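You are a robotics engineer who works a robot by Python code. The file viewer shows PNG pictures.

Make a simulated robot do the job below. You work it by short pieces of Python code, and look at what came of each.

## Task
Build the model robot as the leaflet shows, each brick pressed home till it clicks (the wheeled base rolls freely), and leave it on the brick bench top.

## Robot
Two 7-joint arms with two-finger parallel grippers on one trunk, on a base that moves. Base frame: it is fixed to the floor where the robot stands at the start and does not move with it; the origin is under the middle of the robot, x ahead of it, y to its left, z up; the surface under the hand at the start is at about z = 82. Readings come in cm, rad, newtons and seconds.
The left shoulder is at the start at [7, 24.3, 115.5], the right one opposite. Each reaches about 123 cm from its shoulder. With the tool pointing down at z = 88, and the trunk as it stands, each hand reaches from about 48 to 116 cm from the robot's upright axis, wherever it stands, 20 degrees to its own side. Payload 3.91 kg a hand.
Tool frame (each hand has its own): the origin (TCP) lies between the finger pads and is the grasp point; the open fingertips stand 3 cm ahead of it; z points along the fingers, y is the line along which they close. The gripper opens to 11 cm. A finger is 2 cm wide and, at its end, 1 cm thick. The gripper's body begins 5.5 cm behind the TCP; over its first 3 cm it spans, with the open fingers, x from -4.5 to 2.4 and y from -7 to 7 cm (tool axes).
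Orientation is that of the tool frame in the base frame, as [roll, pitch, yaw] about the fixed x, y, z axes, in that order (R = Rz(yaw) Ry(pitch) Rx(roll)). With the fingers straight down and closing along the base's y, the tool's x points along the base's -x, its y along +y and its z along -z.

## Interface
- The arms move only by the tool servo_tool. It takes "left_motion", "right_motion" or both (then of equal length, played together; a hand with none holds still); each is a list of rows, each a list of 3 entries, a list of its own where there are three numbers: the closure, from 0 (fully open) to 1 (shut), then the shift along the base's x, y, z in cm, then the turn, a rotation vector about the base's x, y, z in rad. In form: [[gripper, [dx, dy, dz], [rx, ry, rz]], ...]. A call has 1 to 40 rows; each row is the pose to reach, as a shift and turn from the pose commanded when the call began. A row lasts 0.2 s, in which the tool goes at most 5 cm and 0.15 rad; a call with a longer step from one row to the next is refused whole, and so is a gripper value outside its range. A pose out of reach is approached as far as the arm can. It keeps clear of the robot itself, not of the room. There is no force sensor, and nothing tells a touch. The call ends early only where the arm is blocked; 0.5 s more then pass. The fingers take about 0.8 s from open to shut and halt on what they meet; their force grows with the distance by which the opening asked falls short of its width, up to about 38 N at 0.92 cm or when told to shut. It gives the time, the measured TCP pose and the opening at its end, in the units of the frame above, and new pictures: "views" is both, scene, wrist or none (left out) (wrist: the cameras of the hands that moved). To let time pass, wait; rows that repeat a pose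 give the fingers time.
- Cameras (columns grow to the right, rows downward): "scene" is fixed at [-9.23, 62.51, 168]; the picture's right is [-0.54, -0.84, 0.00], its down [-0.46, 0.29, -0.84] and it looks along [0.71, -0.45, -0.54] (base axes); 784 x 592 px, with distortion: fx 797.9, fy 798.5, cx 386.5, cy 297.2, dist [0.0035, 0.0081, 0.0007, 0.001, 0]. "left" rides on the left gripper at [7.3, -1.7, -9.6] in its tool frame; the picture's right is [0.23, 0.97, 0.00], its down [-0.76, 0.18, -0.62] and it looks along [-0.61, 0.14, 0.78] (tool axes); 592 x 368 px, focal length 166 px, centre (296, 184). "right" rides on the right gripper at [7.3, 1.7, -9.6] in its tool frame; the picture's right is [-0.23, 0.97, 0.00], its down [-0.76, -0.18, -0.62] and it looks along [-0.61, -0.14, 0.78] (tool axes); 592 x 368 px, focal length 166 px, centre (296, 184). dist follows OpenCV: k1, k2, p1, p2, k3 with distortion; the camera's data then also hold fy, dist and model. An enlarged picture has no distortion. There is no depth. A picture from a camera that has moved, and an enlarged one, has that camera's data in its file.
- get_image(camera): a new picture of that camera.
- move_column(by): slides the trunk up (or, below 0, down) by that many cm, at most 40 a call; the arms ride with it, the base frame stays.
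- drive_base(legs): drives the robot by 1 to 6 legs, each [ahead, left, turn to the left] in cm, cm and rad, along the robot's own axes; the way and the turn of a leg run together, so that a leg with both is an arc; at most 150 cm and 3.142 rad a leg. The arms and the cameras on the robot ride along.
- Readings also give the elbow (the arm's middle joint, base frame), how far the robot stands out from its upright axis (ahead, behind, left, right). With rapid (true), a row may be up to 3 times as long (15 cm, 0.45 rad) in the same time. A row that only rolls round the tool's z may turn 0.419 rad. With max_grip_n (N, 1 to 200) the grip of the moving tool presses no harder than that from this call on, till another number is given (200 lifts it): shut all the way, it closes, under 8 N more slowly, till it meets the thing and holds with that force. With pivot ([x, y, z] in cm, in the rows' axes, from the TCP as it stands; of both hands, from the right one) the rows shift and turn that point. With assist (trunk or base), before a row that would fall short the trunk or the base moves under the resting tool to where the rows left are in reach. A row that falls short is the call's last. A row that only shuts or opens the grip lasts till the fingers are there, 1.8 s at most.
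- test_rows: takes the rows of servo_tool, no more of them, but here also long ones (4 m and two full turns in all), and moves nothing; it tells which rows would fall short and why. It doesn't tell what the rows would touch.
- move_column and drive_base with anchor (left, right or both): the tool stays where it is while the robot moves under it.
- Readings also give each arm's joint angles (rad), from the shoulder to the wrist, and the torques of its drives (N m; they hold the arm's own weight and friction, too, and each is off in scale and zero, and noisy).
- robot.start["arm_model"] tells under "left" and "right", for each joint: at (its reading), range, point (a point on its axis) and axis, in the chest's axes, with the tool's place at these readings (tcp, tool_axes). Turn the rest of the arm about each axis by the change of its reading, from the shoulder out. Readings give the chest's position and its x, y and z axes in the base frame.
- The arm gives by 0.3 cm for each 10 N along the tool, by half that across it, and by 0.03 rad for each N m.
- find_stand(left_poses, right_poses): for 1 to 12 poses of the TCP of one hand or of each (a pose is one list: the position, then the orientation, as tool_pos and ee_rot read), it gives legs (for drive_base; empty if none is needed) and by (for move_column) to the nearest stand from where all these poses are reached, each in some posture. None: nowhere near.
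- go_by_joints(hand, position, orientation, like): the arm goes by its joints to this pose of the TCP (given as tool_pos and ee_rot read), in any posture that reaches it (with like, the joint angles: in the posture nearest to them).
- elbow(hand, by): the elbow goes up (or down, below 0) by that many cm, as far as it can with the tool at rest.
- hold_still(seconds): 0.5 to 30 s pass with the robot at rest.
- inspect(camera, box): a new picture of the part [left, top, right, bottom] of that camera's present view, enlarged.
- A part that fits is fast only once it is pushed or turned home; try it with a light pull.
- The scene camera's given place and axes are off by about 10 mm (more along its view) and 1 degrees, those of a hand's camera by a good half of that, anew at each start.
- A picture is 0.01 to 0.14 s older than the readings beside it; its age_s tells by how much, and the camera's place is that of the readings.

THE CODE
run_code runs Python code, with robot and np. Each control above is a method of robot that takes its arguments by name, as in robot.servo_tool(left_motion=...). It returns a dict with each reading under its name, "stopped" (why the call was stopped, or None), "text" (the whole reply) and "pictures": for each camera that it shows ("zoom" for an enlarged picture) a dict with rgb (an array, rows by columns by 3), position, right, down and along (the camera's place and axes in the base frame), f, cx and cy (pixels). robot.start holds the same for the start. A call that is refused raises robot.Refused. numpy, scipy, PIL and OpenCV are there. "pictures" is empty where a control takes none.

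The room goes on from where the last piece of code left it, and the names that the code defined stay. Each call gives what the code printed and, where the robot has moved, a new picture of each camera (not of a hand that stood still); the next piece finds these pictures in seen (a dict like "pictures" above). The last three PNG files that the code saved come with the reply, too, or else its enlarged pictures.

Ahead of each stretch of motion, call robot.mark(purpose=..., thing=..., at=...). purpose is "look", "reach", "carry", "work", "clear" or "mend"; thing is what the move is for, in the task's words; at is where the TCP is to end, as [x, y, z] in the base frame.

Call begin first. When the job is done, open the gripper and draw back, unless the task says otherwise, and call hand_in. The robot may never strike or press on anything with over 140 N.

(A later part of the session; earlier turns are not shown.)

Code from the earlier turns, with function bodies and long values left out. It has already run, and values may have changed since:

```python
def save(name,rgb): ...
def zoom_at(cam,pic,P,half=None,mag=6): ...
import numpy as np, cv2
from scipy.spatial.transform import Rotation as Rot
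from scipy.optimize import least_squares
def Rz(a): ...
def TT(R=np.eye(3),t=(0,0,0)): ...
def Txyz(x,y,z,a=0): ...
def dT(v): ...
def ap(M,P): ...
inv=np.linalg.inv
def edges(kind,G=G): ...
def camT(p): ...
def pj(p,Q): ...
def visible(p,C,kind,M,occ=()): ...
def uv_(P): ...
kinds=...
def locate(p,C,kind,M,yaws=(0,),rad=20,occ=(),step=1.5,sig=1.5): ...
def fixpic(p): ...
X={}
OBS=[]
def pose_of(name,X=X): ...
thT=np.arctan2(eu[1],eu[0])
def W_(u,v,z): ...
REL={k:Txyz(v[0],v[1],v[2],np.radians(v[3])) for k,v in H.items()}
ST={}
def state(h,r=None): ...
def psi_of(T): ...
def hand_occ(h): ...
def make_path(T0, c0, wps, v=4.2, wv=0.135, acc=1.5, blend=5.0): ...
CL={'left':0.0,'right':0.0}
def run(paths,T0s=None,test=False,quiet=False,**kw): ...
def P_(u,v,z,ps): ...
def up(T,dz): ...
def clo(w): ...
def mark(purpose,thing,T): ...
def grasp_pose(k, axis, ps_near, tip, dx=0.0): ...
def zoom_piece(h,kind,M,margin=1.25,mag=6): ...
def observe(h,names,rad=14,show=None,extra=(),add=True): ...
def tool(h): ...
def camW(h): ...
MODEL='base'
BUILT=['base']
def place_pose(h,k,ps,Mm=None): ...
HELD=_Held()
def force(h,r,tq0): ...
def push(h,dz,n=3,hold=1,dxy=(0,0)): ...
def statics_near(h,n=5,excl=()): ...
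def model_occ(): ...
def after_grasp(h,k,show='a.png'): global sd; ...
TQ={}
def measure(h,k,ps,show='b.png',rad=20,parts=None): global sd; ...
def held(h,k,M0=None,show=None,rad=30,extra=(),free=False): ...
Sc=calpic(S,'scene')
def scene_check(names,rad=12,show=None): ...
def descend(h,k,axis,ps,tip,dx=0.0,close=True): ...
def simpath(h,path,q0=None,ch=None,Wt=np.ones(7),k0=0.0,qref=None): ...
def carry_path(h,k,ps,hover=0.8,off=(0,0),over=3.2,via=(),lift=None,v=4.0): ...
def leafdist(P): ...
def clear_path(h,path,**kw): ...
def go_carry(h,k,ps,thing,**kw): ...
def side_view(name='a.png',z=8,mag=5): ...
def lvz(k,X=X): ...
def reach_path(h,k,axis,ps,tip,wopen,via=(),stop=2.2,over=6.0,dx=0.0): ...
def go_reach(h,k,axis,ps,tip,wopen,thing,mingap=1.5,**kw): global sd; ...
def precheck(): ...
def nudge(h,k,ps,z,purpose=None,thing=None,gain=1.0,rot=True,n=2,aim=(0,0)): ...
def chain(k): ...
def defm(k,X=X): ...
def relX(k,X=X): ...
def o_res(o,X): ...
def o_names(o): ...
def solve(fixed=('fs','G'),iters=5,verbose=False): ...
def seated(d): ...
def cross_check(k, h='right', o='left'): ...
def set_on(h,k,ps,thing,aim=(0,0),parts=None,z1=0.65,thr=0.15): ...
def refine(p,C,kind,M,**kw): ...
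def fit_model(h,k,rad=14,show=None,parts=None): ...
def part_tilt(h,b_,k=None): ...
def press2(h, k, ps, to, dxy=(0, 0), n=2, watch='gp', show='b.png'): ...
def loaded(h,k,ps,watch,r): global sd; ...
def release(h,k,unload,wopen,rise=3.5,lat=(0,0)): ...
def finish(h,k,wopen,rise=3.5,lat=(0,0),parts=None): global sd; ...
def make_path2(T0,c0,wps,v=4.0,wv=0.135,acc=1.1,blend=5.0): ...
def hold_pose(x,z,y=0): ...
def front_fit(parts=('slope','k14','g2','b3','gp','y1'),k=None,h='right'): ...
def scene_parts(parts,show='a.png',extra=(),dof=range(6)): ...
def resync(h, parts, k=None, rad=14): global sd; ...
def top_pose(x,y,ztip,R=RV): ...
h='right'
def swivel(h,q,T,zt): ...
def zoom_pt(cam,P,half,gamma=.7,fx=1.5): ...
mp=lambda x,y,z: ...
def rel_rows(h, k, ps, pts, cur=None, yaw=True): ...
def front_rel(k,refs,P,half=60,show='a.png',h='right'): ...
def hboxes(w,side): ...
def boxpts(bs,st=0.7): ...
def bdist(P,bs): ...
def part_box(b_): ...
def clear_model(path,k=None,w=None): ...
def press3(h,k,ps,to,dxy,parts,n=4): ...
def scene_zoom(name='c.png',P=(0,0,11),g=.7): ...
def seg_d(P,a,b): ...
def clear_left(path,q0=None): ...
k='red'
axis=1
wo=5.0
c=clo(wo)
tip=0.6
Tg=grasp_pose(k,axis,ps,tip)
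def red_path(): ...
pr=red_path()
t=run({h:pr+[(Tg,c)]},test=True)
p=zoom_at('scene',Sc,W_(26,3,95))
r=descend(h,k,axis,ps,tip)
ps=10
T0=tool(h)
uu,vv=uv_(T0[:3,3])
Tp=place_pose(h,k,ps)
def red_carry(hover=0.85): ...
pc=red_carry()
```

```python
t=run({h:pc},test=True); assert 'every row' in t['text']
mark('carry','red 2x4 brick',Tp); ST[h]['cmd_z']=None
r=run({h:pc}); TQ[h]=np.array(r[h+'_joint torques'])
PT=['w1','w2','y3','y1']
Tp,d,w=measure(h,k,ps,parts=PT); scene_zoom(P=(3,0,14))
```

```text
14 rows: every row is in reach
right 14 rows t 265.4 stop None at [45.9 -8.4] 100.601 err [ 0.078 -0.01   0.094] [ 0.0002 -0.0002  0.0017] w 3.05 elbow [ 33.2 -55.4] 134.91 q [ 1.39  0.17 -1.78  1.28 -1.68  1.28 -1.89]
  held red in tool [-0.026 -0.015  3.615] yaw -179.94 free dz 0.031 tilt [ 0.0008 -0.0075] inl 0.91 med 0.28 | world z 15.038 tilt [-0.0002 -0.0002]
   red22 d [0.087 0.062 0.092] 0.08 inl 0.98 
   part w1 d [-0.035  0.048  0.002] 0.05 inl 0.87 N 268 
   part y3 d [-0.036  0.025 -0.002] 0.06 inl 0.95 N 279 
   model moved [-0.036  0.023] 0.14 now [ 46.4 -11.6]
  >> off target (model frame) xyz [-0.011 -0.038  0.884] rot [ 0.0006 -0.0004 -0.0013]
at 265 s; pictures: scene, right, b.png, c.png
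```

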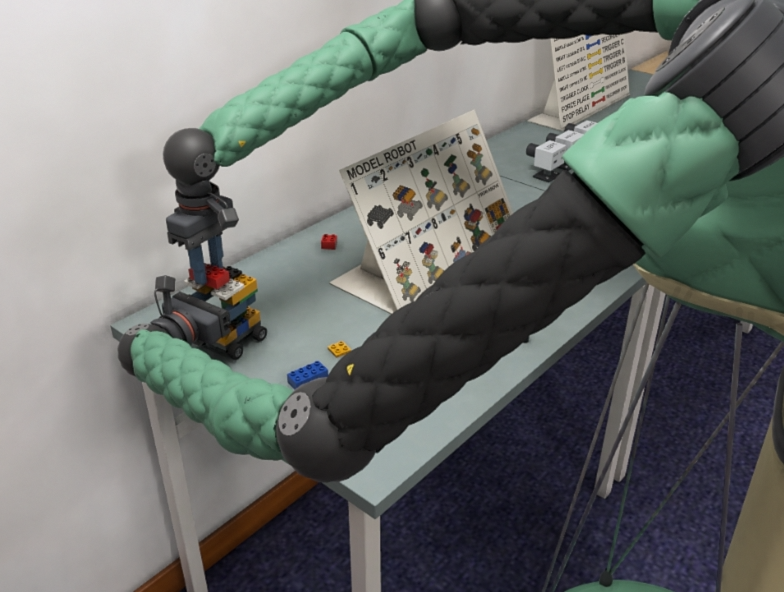

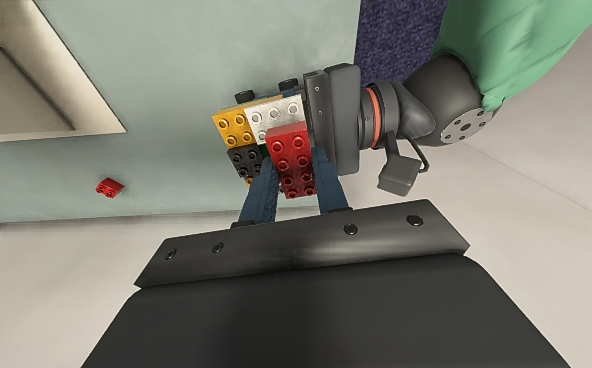

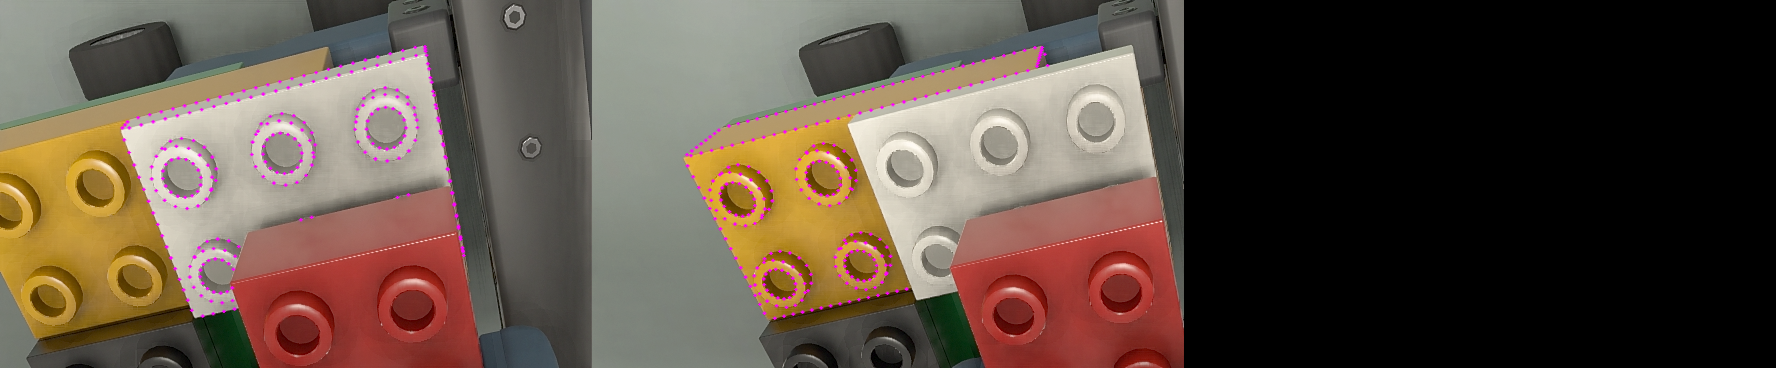

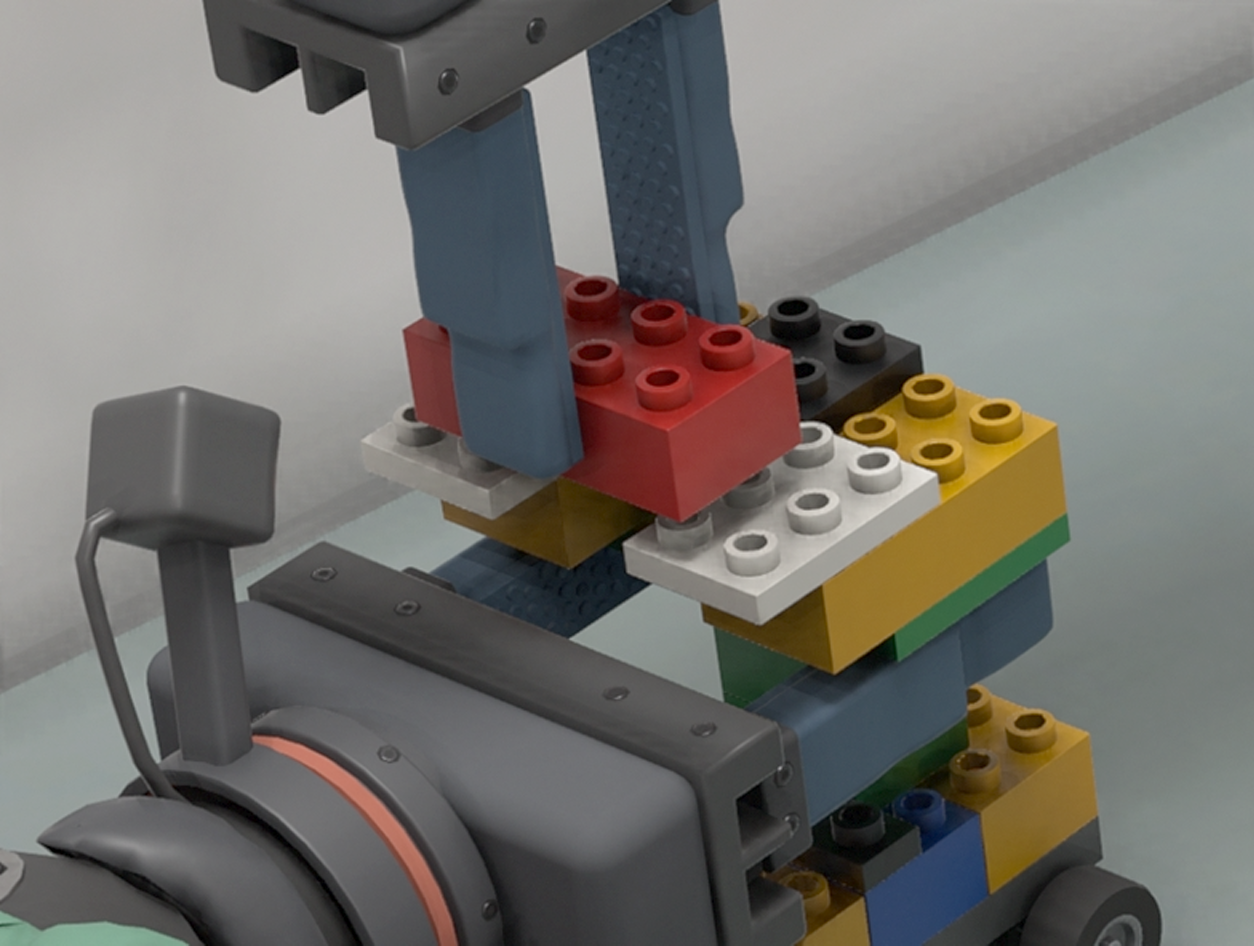

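```python
Pz=mp(1,0,11.5)
def sshot(): return zoom_at('scene',Sc,Pz)
def track(p0,p1,pts):
    C=camT(fixpic(p0))@dT(X['scene']); out={}
    g0=p0['rgb'].astype(np.float32); g1=p1['rgb'].astype(np.float32)
    for nm,P in pts.items():
        u=pj(fixpic(p0),ap(inv(C),mp(*P)[None]))[0]; x,y=int(round(u[0])),int(round(u[1])); R=16; S=9
        if min(x,y)<R+S or x>g0.shape[1]-R-S or y>g0.shape[0]-R-S: continue
        t=g0[y-R:y+R,x-R:x+R]; w=g1[y-R-S:y+R+S,x-R-S:x+R+S]
        m=cv2.matchTemplate(cv2.resize(w,None,fx=4,fy=4,interpolation=cv2.INTER_CUBIC),cv2.resize(t,None,fx=4,fy=4,interpolation=cv2.INTER_CUBIC),cv2.TM_CCOEFF_NORMED)
        _,mx,_,l=cv2.minMaxLoc(m); sc=ap(inv(C),mp(*P)[None])[0,2]/p0['f']
        out[nm]=((l[0]/4-S)*sc,-(l[1]/4-S)*sc,mx)
    print('  moved (right, up) cm:',{k_:tuple(np.round(v,3).tolist()) for k_,v in out.items()})
TP={'y3 rear top':(-3.15,4.75,13.42),'gp rear':(-3.15,4.75,11.2),'y3 front low':(3.15,4.75,11.5),'w1 front':(4.75,4.75,13.7),'y2 stud':(-4,2.4,5.3),'w2 front':(4.75,-4.75,13.7)}
p0=sshot()
d=set_on(h,k,ps,'red 2x4 brick',parts=PT); print(seated(d)); track(p0,sshot(),TP)
```

```text
right 4 rows t 266.3 stop None at [45.9 -8.5] 99.965 err [ 0.126 -0.012  0.164] [-0.0022  0.0008 -0.0027] w 3.05 elbow [ 33.3 -55.2] 134.39 q [ 1.39  0.16 -1.79  1.27 -1.68  1.28 -1.89]
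  held red in tool [-0.027 -0.016  3.615] yaw -179.93 free dz 0.032 tilt [ 0.0024 -0.0082] inl 0.9 med 0.3 | world z 14.401 tilt [0.0015 0.0021]
   red22 d [ 0.06  -0.099  0.053] 0.02 inl 0.97 
   part w1 d [-0.062 -0.05   0.043] -0.21 inl 0.85 N 268 
   part y3 d [-0.057 -0.041  0.066] -0.1 inl 0.96 N 279 
   model moved [ 0.039 -0.027] -0.06 now [ 46.4 -11.6]
  >> off target (model frame) xyz [-0.128 -0.05   0.33 ] rot [ 0.0027  0.0008 -0.0027]
force [-0.7  0.8  3.3]
False
  moved (right, up) cm: {'y3 rear top': (-0.037, -0.015, 0.999), 'gp rear': (-0.037, -0.015, 0.998), 'y3 front low': (-0.036, -0.029, 0.998), 'w1 front': (-0.049, -0.035, 0.998), 'y2 stud': (-0.03, -0.015, 0.991), 'w2 front': (-0.051, -0.043, 0.973)}
at 266 s; pictures: scene, right, left, b.png
```

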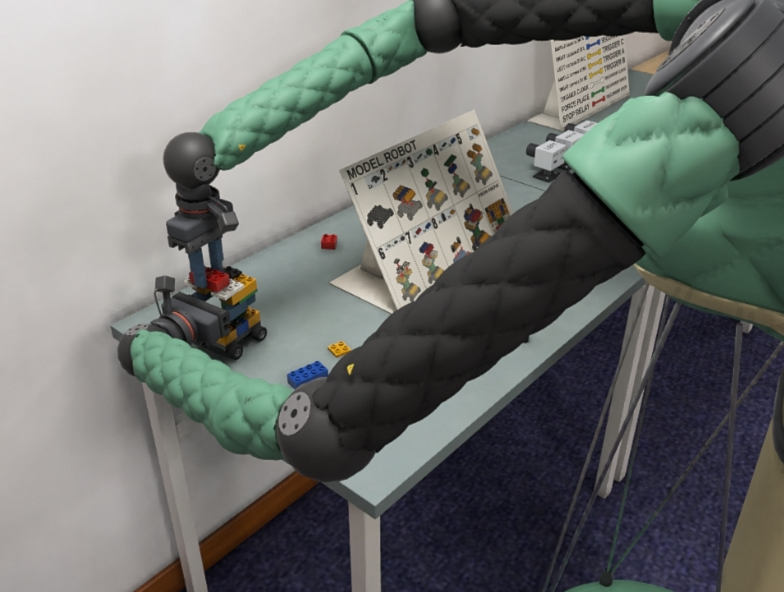

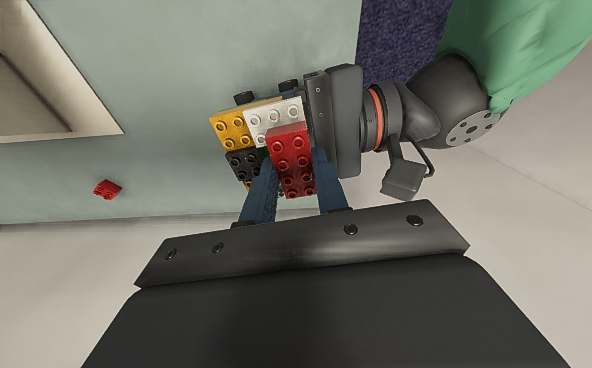

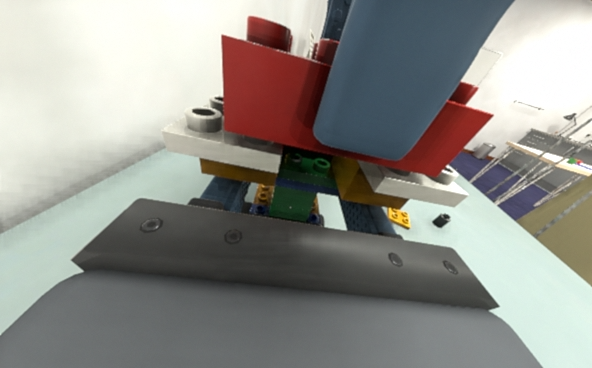

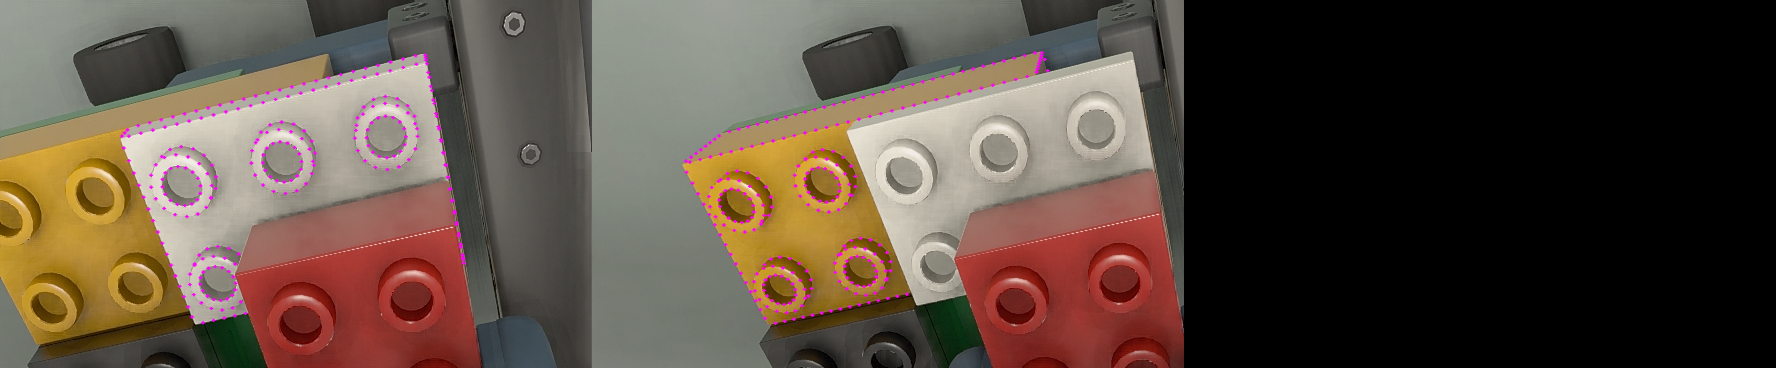

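```python
def direct(h,k,ps,parts,rad=14,say=True):
    # held piece against the named parts, all in this one picture
    Mh=tool(h)@HELD[h]; C=camW(h); Mm=pose_of(MODEL); ob=[]
    for b_ in parts:
        M0=Mm@REL[b_]; occ=[hand_occ(h),(kinds[k],Mh)]+[(kinds[c_],Mm@REL[c_]) for c_ in BUILT if c_!=b_]
        if len(visible(ST[h]['pic'],C,kinds[b_],M0,occ)[0])<60: continue
        p=zoom_piece(h,kinds[b_],M0); M=locate(p,C,kinds[b_],M0,rad=rad,occ=occ)
        if M is None: continue
        M,info=refine(p,C,kinds[b_],M,dof=(0,1,2,5),ws=(5,4,3,2,1.5),occ=occ)
        if info and info['inl']>0.7: ob.append((b_,p,info,M))
    def f(x):
        D=Mm@Txyz(*x[:3],x[3]); out=[]
        for b_,p,info,M in ob: out.append(((pj(p,ap(inv(C)@D@REL[b_],edges(kinds[b_])[0][info['idx']]))-info['q'])*info['n']).sum(1))
        return np.concatenate(out)
    s=least_squares(f,np.zeros(4),loss='linear',x_scale=[.05,.05,.05,.005]); s=least_squares(f,s.x,loss='cauchy',f_scale=.7,x_scale=[.05,.05,.05,.005])
    D=Mm@Txyz(*s.x[:3],s.x[3]); Tp=place_pose(h,k,ps,D); Mt=Tp@HELD[h]
    d=D[:3,:3].T@(Mh[:3,3]-Mt[:3,3]); w=D[:3,:3].T@Rot.from_matrix(Mh[:3,:3]@Mt[:3,:3].T).as_rotvec()
    if say: print('  direct:',[o_[0] for o_ in ob],'model shift',s.x.round(3),'=> off',d.round(3),'rot',w.round(4))
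    return d,w
d,w=direct(h,k,ps,['w1','y3','kp'])
state('left',ST[h]['r']); save('a.png',zoom_pt('left',mp(4.8,-2.4,14.3),70,fx=2))
```

```text
direct: ['w1', 'y3', 'kp'] model shift [-0.119 -0.019  0.065 -0.002] => off [-0.009 -0.025  0.265] rot [ 0.0027  0.0008 -0.001 ]
at 266 s; pictures: a.png
```

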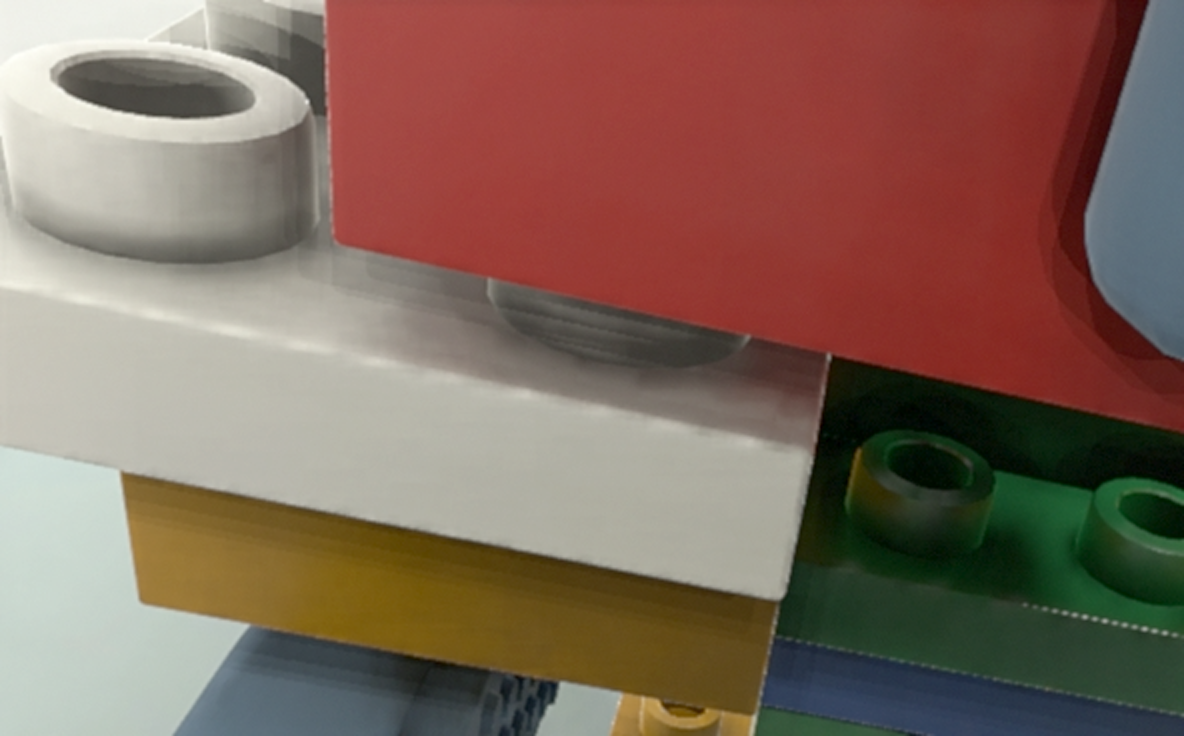

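```python
p1=sshot()
v=pose_of(MODEL)[:3,:3]@np.array([-0.2,0,0]); r=push(h,ST[h]['cmd_z']+0.55,n=4,hold=0,dxy=v[:2]); ST[h]['cmd_z']=-0.55
M=held(h,k,rad=9,extra=model_occ()); d,w=direct(h,k,ps,['w1','y3','kp'],rad=24); print('force',force(h,r,TQ[h])); track(p1,sshot(),TP)
state('left',r); save('a.png',zoom_pt('left',mp(4.8,-2.4,14.1),70,fx=2)); scene_zoom(P=(1,0,12))
```

```text
right 4 rows t 267.6 stop None at [45.9 -8.5] 99.493 err [-0.146  0.17   0.215] [ 0.0027 -0.0023  0.002 ] w 3.05 elbow [ 33.  -55.1] 134.73 q [ 1.38  0.16 -1.8   1.26 -1.68  1.26 -1.89]
  held red in tool [-0.026 -0.016  3.615] yaw -179.91 free dz 0.029 tilt [ 0.0019 -0.003 ] inl 0.93 med 0.27 | world z 13.929 tilt [-0.0002 -0.0008]
  direct: ['w1', 'y3', 'kp'] model shift [-0.085  0.027 -0.052  0.002] => off [-0.021 -0.035 -0.103] rot [-0.0005 -0.0006 -0.0029]
force [-2.1  2.1  9. ]
  moved (right, up) cm: {'y3 rear top': (0.051, 0.037, 0.998), 'gp rear': (0.059, 0.044, 0.999), 'y3 front low': (0.064, 0.014, 0.997), 'w1 front': (0.063, -0.014, 0.998), 'y2 stud': (0.069, 0.046, 0.988), 'w2 front': (0.065, -0.014, 0.976)}
at 268 s; pictures: scene, right, left, a.png, c.png
```

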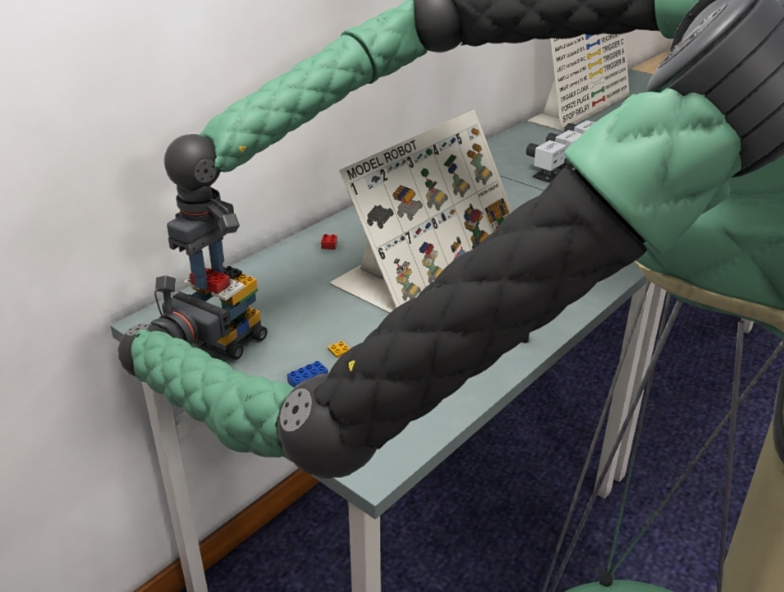

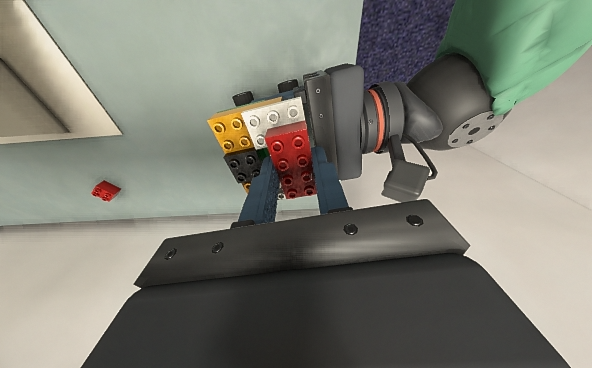

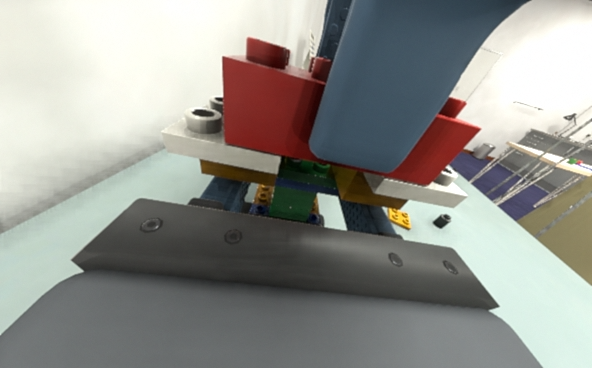

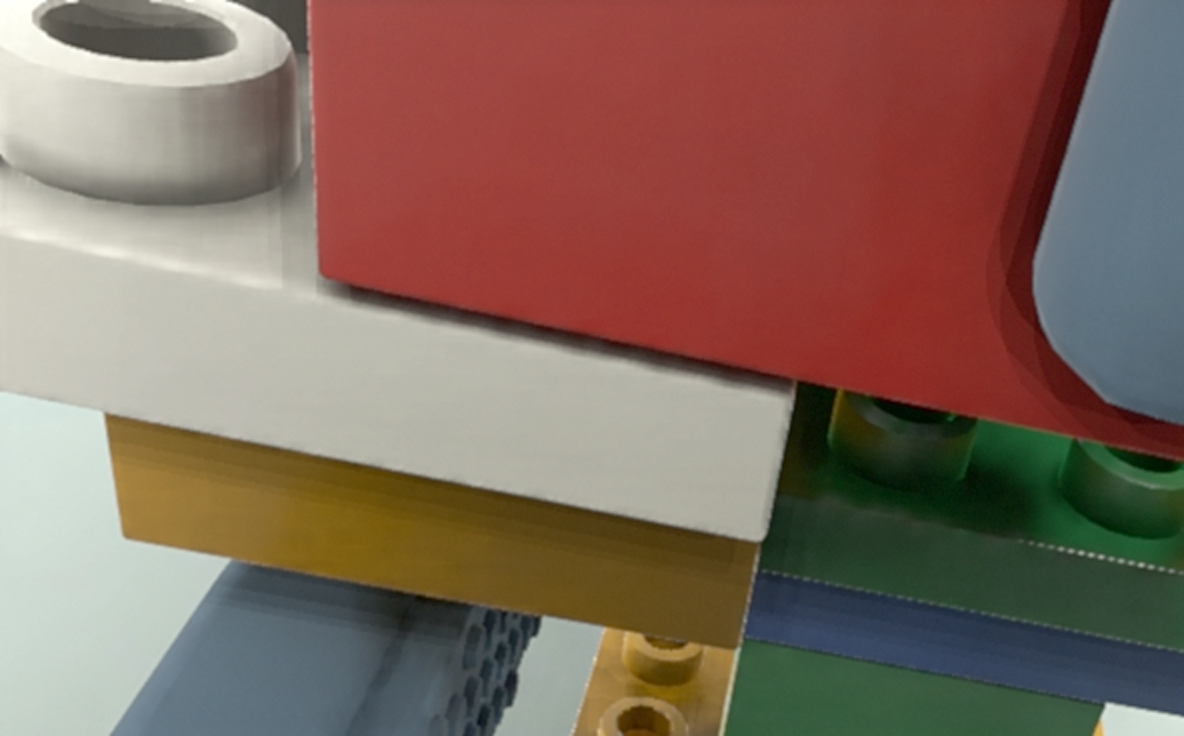

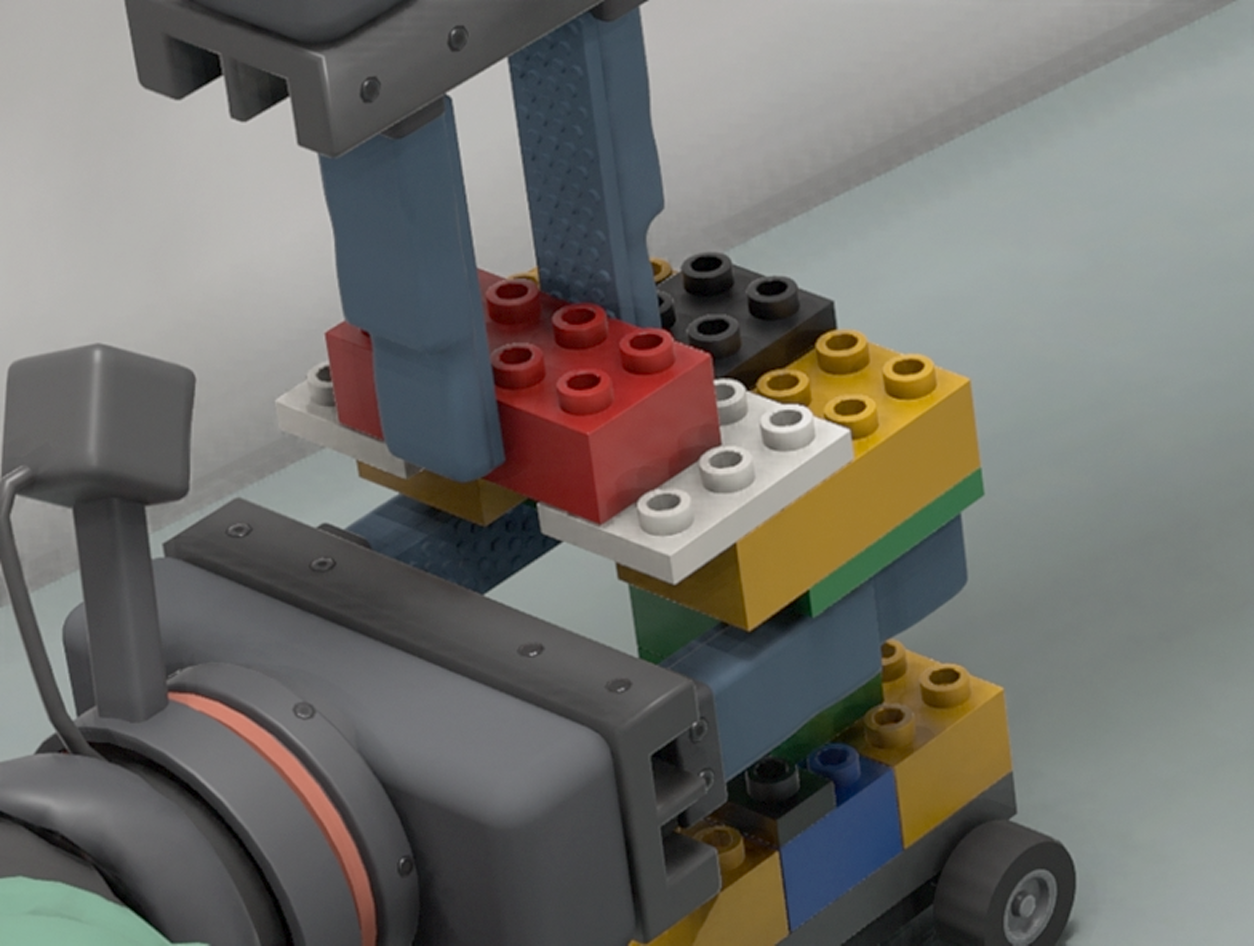

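```python
mark('clear','model robot',up(tool(h),4))
v=pose_of(MODEL)[:3,:3]@np.array([0.2,0,0]); r=push(h,-0.5,n=2,hold=0,dxy=v[:2]); ST[h]['cmd_z']=-0.05
M=held(h,k,rad=9,extra=model_occ()); d,w=direct(h,k,ps,['w1','y3','kp'],rad=24); print('force',force(h,r,TQ[h])); track(p0,sshot(),TP)
state('left',r); save('a.png',zoom_pt('left',mp(4.8,-2.4,14.1),50,fx=2)); save('b.png',zoom_pt('left',mp(4.8,2.4,14.1),50,fx=2)); save('c.png',zoom_pt('right',mp(2.4,4.4,13.7),50,fx=2))
```

```text
right 2 rows t 268.2 stop None at [45.8 -8.5] 99.654 err [-0.013 -0.161 -0.339] [-0.0001  0.0012 -0.0014] w 3.05 elbow [ 33.2 -55.4] 134.54 q [ 1.38  0.16 -1.8   1.26 -1.68  1.26 -1.89]
  held red in tool [-0.026 -0.016  3.615] yaw -179.91 free dz 0.029 tilt [ 0.0001 -0.0078] inl 0.91 med 0.29 | world z 14.09 tilt [ 0.0011 -0.0007]
  direct: ['w1', 'y3', 'kp'] model shift [-0.025  0.116  0.101  0.   ] => off [-0.019 -0.033 -0.095] rot [ 0.0007 -0.0011 -0.0026]
force [-1.7  0.7  0.4]
  moved (right, up) cm: {'y3 rear top': (-0.051, -0.007, 0.998), 'gp rear': (-0.037, -0.0, 0.998), 'y3 front low': (-0.043, -0.043, 0.997), 'w1 front': (-0.056, -0.077, 0.996), 'y2 stud': (-0.03, -0.015, 0.99), 'w2 front': (-0.058, -0.087, 0.965)}
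at 268 s; pictures: scene, left, a.png, b.png, c.png
```

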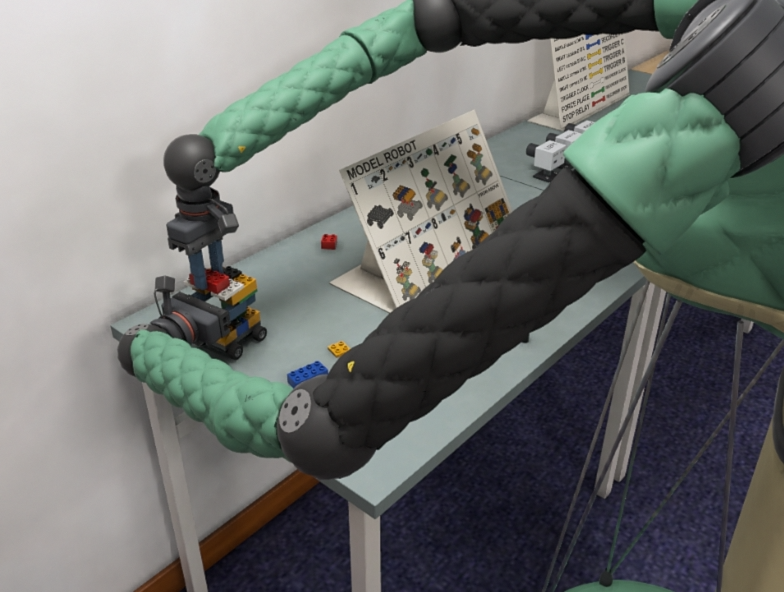

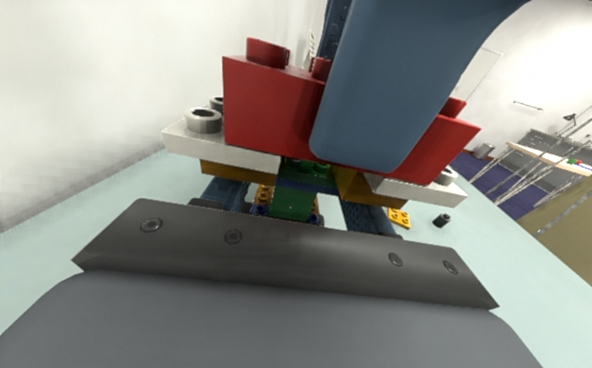

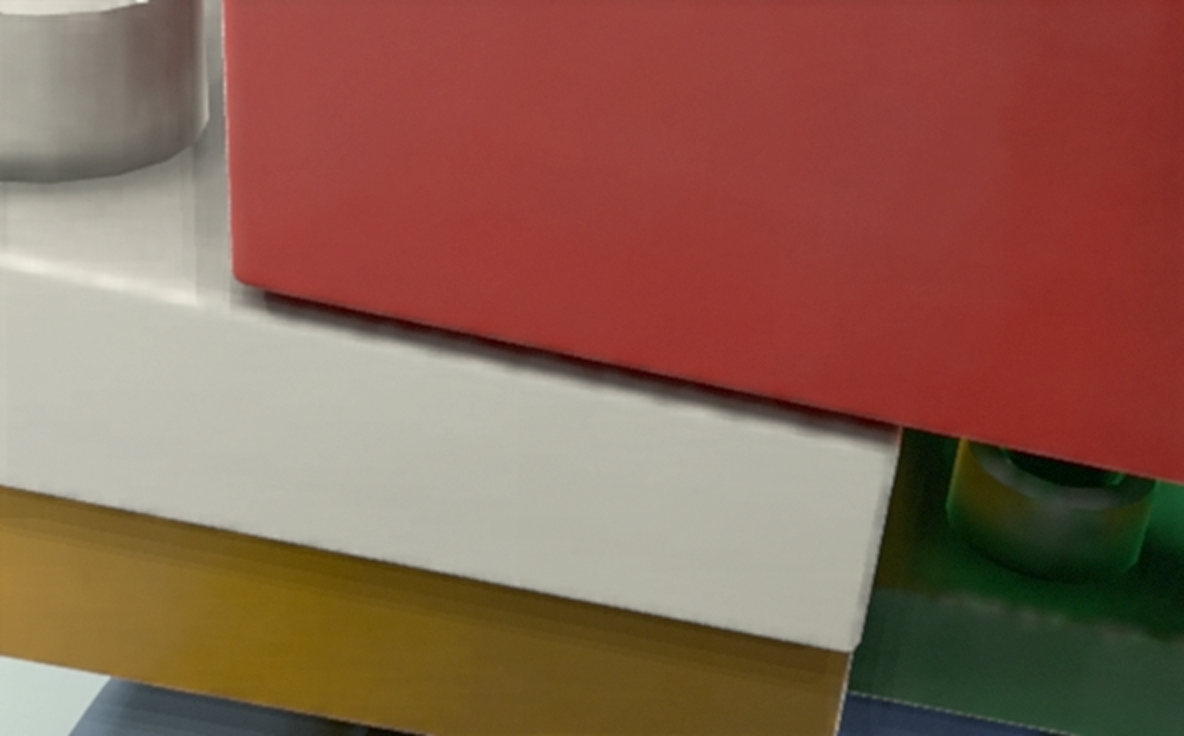

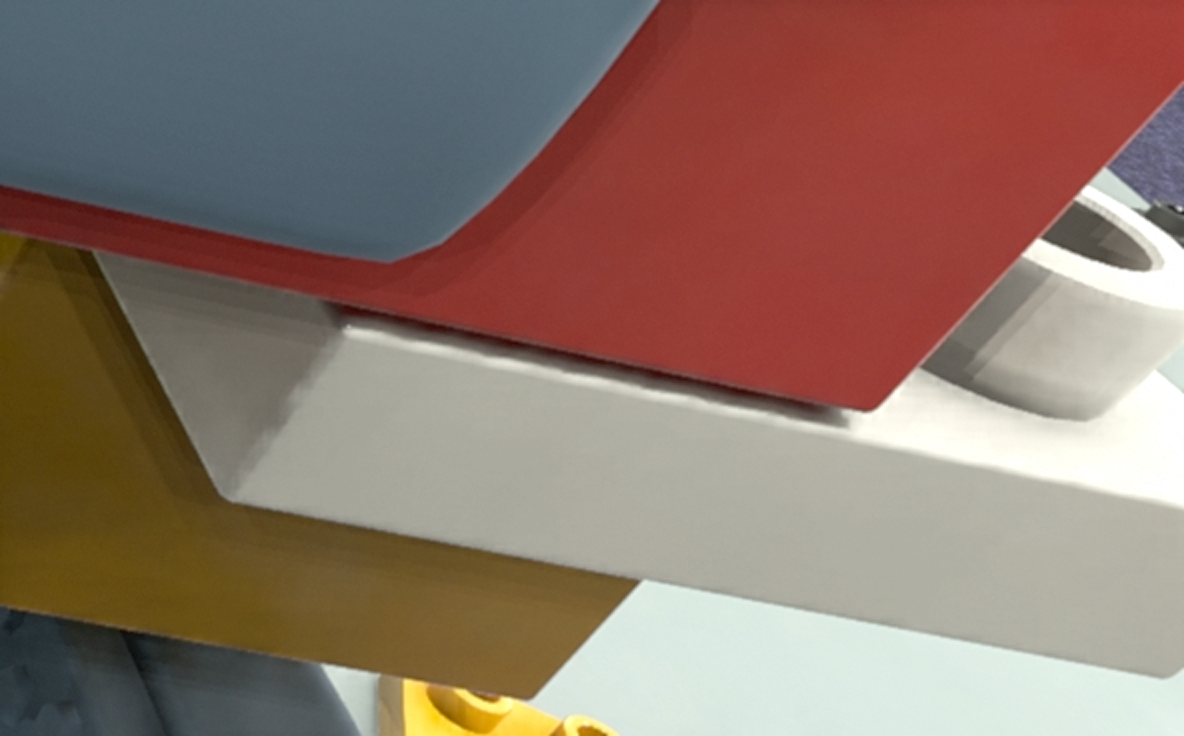

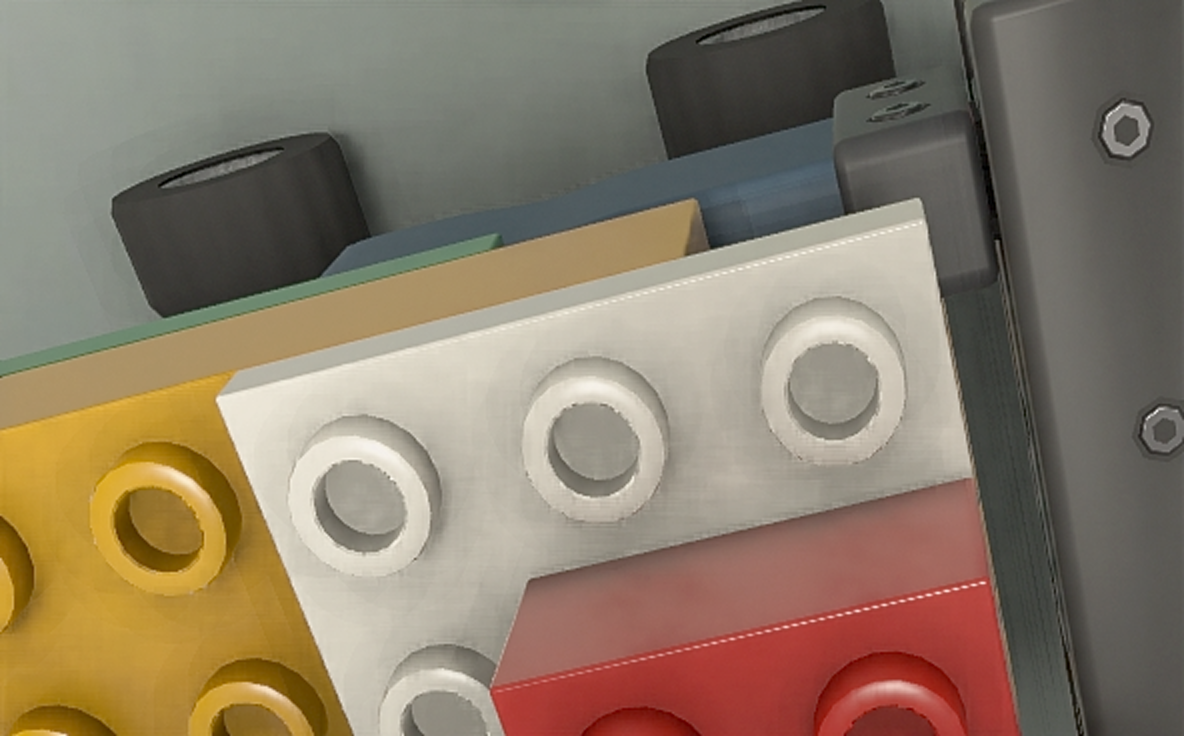

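```python
for b_ in ('w1','y3','kp'): part_tilt(h,b_,k)
C=camW(h); Mm=pose_of(MODEL); M0=tool(h)@HELD[h]; p=zoom_piece(h,kinds[k],M0)
M,info=refine(p,C,kinds[k],M0,dof=range(6),ws=(5,4,3,2,1.5),occ=[hand_occ(h)]); print('red',(inv(Mm)@M)[:2,2].round(4))
```

```text
tilt of w1 [ 0.0079 -0.005 ] shift [-0.028  0.115  0.074] inl 0.92
   tilt of y3 [ 0.0111 -0.0019] shift [-0.061  0.107  0.064] inl 0.99
   tilt of kp [ 0.0071 -0.0002] shift [-0.068  0.088  0.031] inl 0.92
red [-0.0065 -0.001 ]
at 268 s; pictures: 1156_zoom.png, 1157_zoom.png, 1158_zoom.png
```

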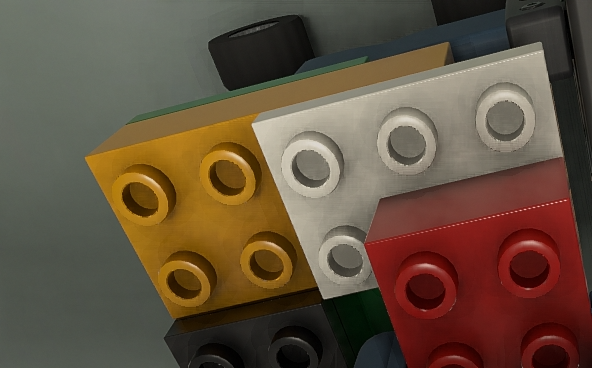

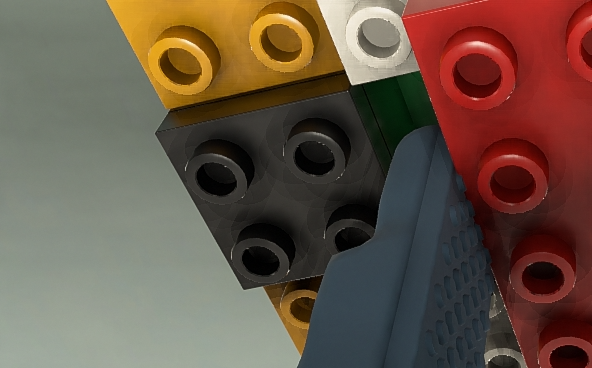

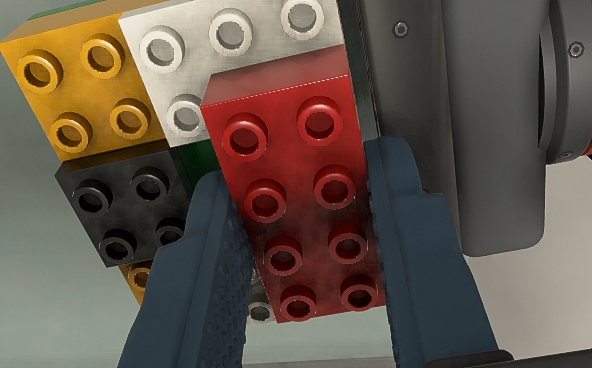

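```python
Rm=pose_of(MODEL)[:3,:3]; T=tool(h); Mh=T@HELD[h]; c_=Mh[:3,3]+Rm@np.array([-1.6,0,0]); pl=[]
for f in (0.35,0.75,1.0):
    R=Rot.from_rotvec(Rm@np.array([0,0.021*f,0])).as_matrix(); pl.append((TT(R,c_-R@c_+Rm@np.array([-0.12,0,-0.2])*min(1,f*1.5))@T,1.0))
mark('work','red 2x4 brick',pl[-1][0]); r=run({h:pl}); ST[h]['cmd_z']=-0.25
print('force',force(h,r,TQ[h])); track(p0,sshot(),TP)
def red_tilts():
    for b_ in ('w1','y3'): part_tilt(h,b_,k)
    C=camW(h); Mm=pose_of(MODEL); M0=tool(h)@HELD[h]; p=zoom_piece(h,kinds[k],M0)
    M,info=refine(p,C,kinds[k],M0,dof=range(6),ws=(5,4,3,2,1.5),occ=[hand_occ(h)]); print('red',(inv(Mm)@M)[:2,2].round(4))
red_tilts()
state('left',r); save('a.png',zoom_pt('left',mp(4.8,-2.4,14.1),50,fx=2)); save('b.png',zoom_pt('left',mp(4.8,2.4,14.1),50,fx=2))
```

```text
right 3 rows t 269.2 stop None at [45.9 -8.5] 99.49 err [0.108 0.041 0.071] [ 0.002  -0.0009 -0.0009] w 3.05 elbow [ 33.1 -54.8] 134.78 q [ 1.39  0.15 -1.81  1.26 -1.68  1.28 -1.89]
force [-3.   0.1  4.7]
  moved (right, up) cm: {'y3 rear top': (-0.007, 0.022, 0.997), 'gp rear': (0.007, 0.022, 0.998), 'y3 front low': (0.007, -0.014, 0.997), 'w1 front': (-0.007, -0.056, 0.997), 'y2 stud': (0.023, 0.008, 0.991), 'w2 front': (-0.007, -0.058, 0.963)}
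   tilt of w1 [ 0.0139 -0.0033] shift [-0.153 -0.008 -0.09 ] inl 0.91
   tilt of y3 [ 0.0112 -0.0006] shift [-0.179 -0.014 -0.087] inl 0.95
red [0.0139 0.0009]
at 269 s; pictures: scene, left, a.png, b.png
```

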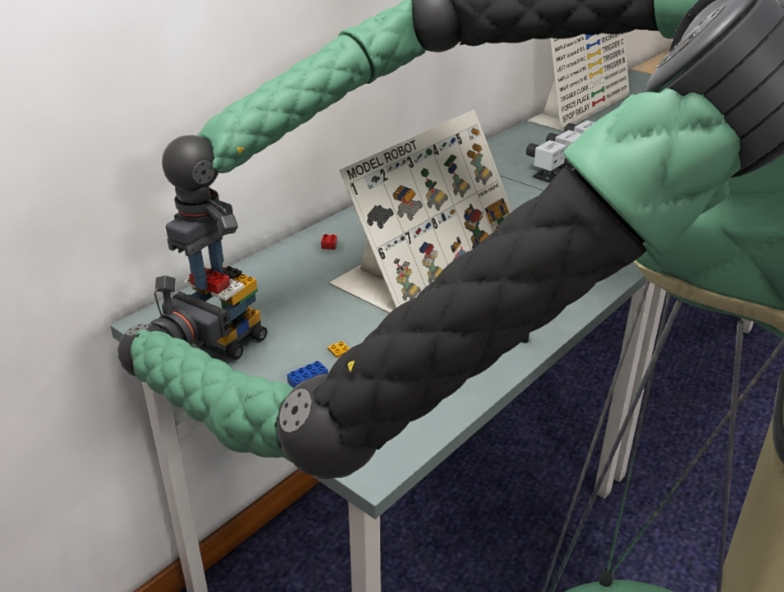

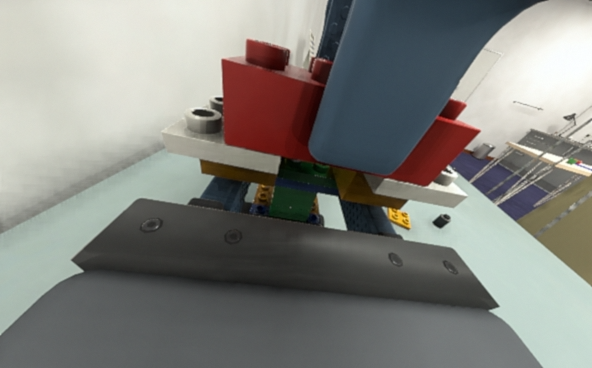

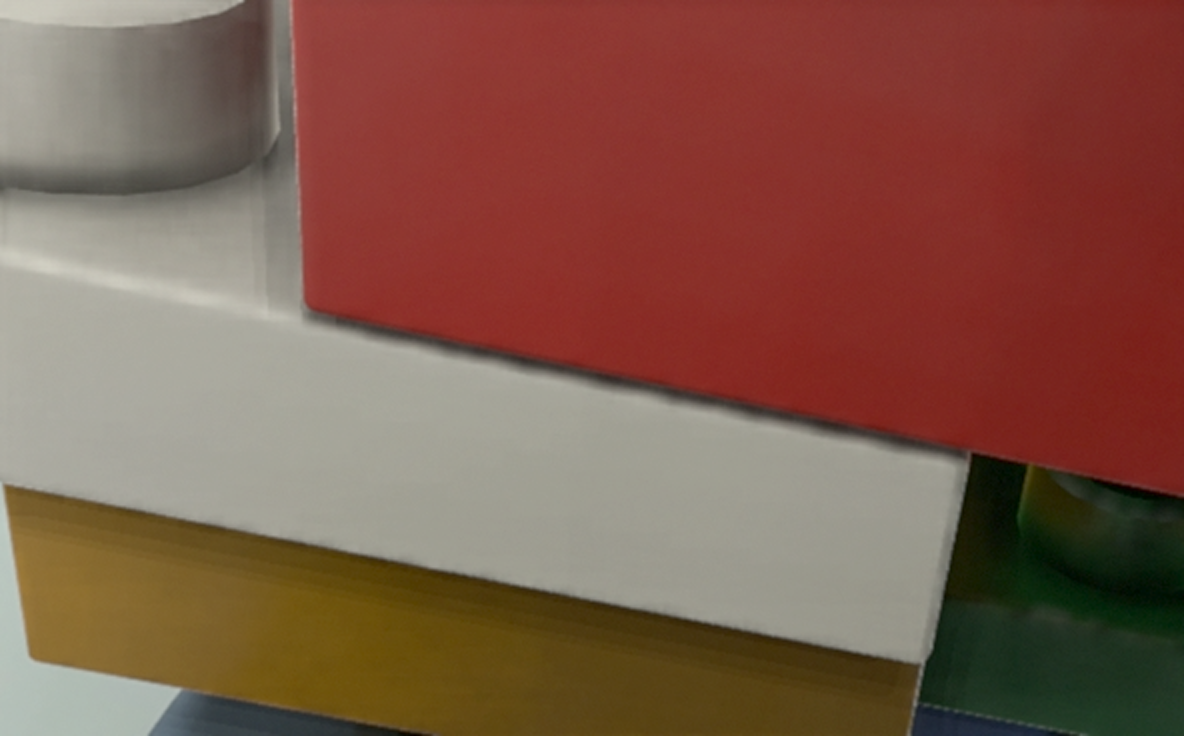

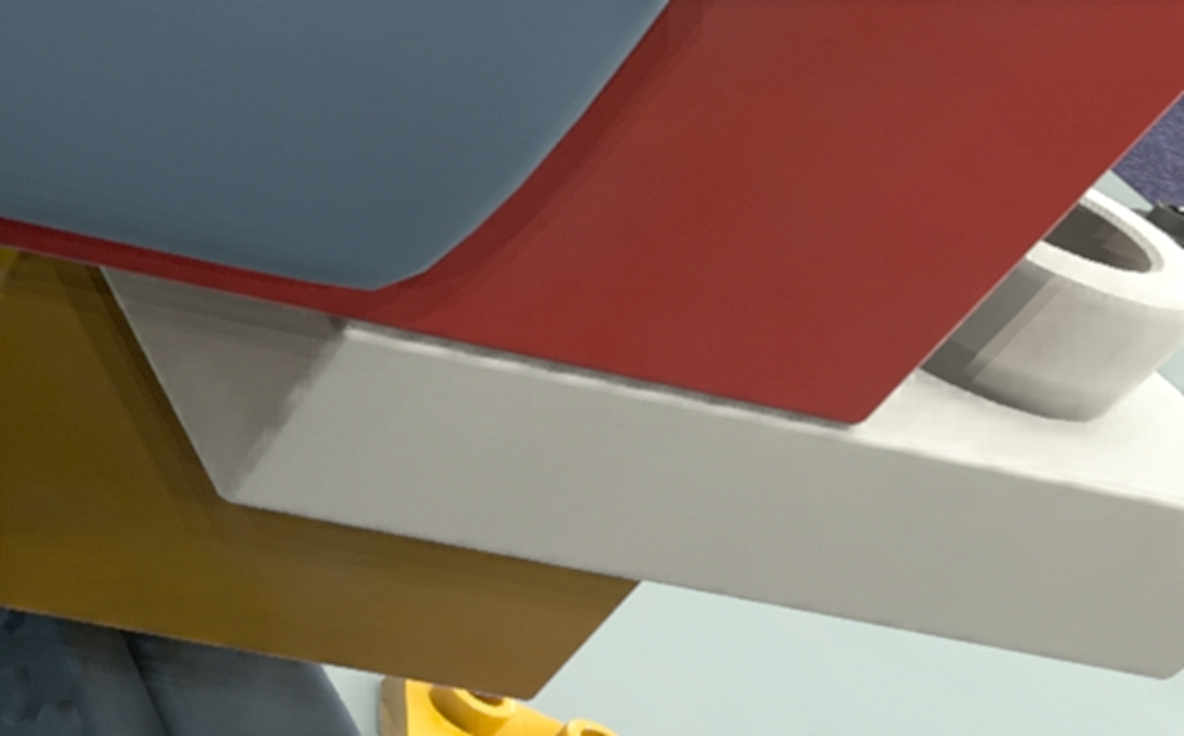

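```python
ST[h]['gap']=-0.05
r=finish(h,k,4.1,rise=4.6,lat=(-0.12,0),parts=['w1','y3','kp','red'])
track(p0,sshot(),TP)
k='b1'; axis=0; ps=-13; tip=0.55; wo=8.4; c=clo(wo)
scene_check([k,'yp'])
Tg=grasp_pose(k,axis,ps,tip); uu,vv=uv_(Tg[:3,3]); print(uu,vv,np.degrees(psi_of(Tg)-thT))
via=[(P_(uu+3,vv,103.5,-6),c,7)]
pr,Tg=reach_path(h,k,axis,ps,tip,wo,via=via); res=clear_path(h,pr+[(Tg,c)]); o=clear_model(pr); o=clear_left(pr)
```

```text
right 9 rows t 271.6 stop None at [45.9 -8.4] 104.146 err [ 0.042  0.035 -0.144] [-0.0026  0.     -0.0002] w 4.15 elbow [ 34.  -55.4] 137.61 q [ 1.43  0.17 -1.78  1.3  -1.66  1.32 -1.87]
   red22 d [ 0.019 -0.058 -0.034] -0.03 inl 0.97 
   part w1 d [-0.029  0.011  0.051] 0.05 inl 0.93 N 275 
   part y3 d [-0.036  0.011  0.057] -0.01 inl 0.95 N 277 
   part kp d [-0.07  -0.016 -0.021] 0.04 inl 0.88 N 259 
   part red d [-0.014  0.006 -0.008] 0.01 inl 0.87 N 498 
   model moved [-0.112 -0.008] -0.01 now [ 46.4 -11.7]
  moved (right, up) cm: {'y3 rear top': (-0.007, 0.015, 0.995), 'gp rear': (0.0, 0.015, 0.997), 'y3 front low': (0.0, -0.014, 0.997), 'w1 front': (-0.014, -0.049, 0.997), 'y2 stud': (0.008, -0.0, 0.996), 'w2 front': (-0.007, -0.058, 0.967)}
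  scene b1 d [ 0.01 -0.01] 0.0 inl 0.87
  scene yp d [ 0.01 -0.  ] -0.0 inl 0.89
27.6 -13.0 -12.836583962624603
forearm gap 8.9 row 12 end 8.9 | hand gap 17.4 | wall gap 18.1 | elbow z [136. 133. 125.] q end [ 1.23  0.21 -1.92  1.56 -1.93  1.17 -1.17]
hand-model [2.8 2.7 2.6 3.7 6.2 8.1 9.5 7.9 7.3 7.4 7.4 7.4] 
hand-left hand [1.3 1.4 2.2 4.9 6.7 7.1 7.4 7.6 5.7 5.  4.9 4.9]
hand-left arm [10.8 10.7 10.9 11.3 11.8 12.  11.6 11.1 10.5 10.4 10.4 10.4] 
forearm-left arm 15.2
at 272 s; pictures: scene, right, left, b.png
```

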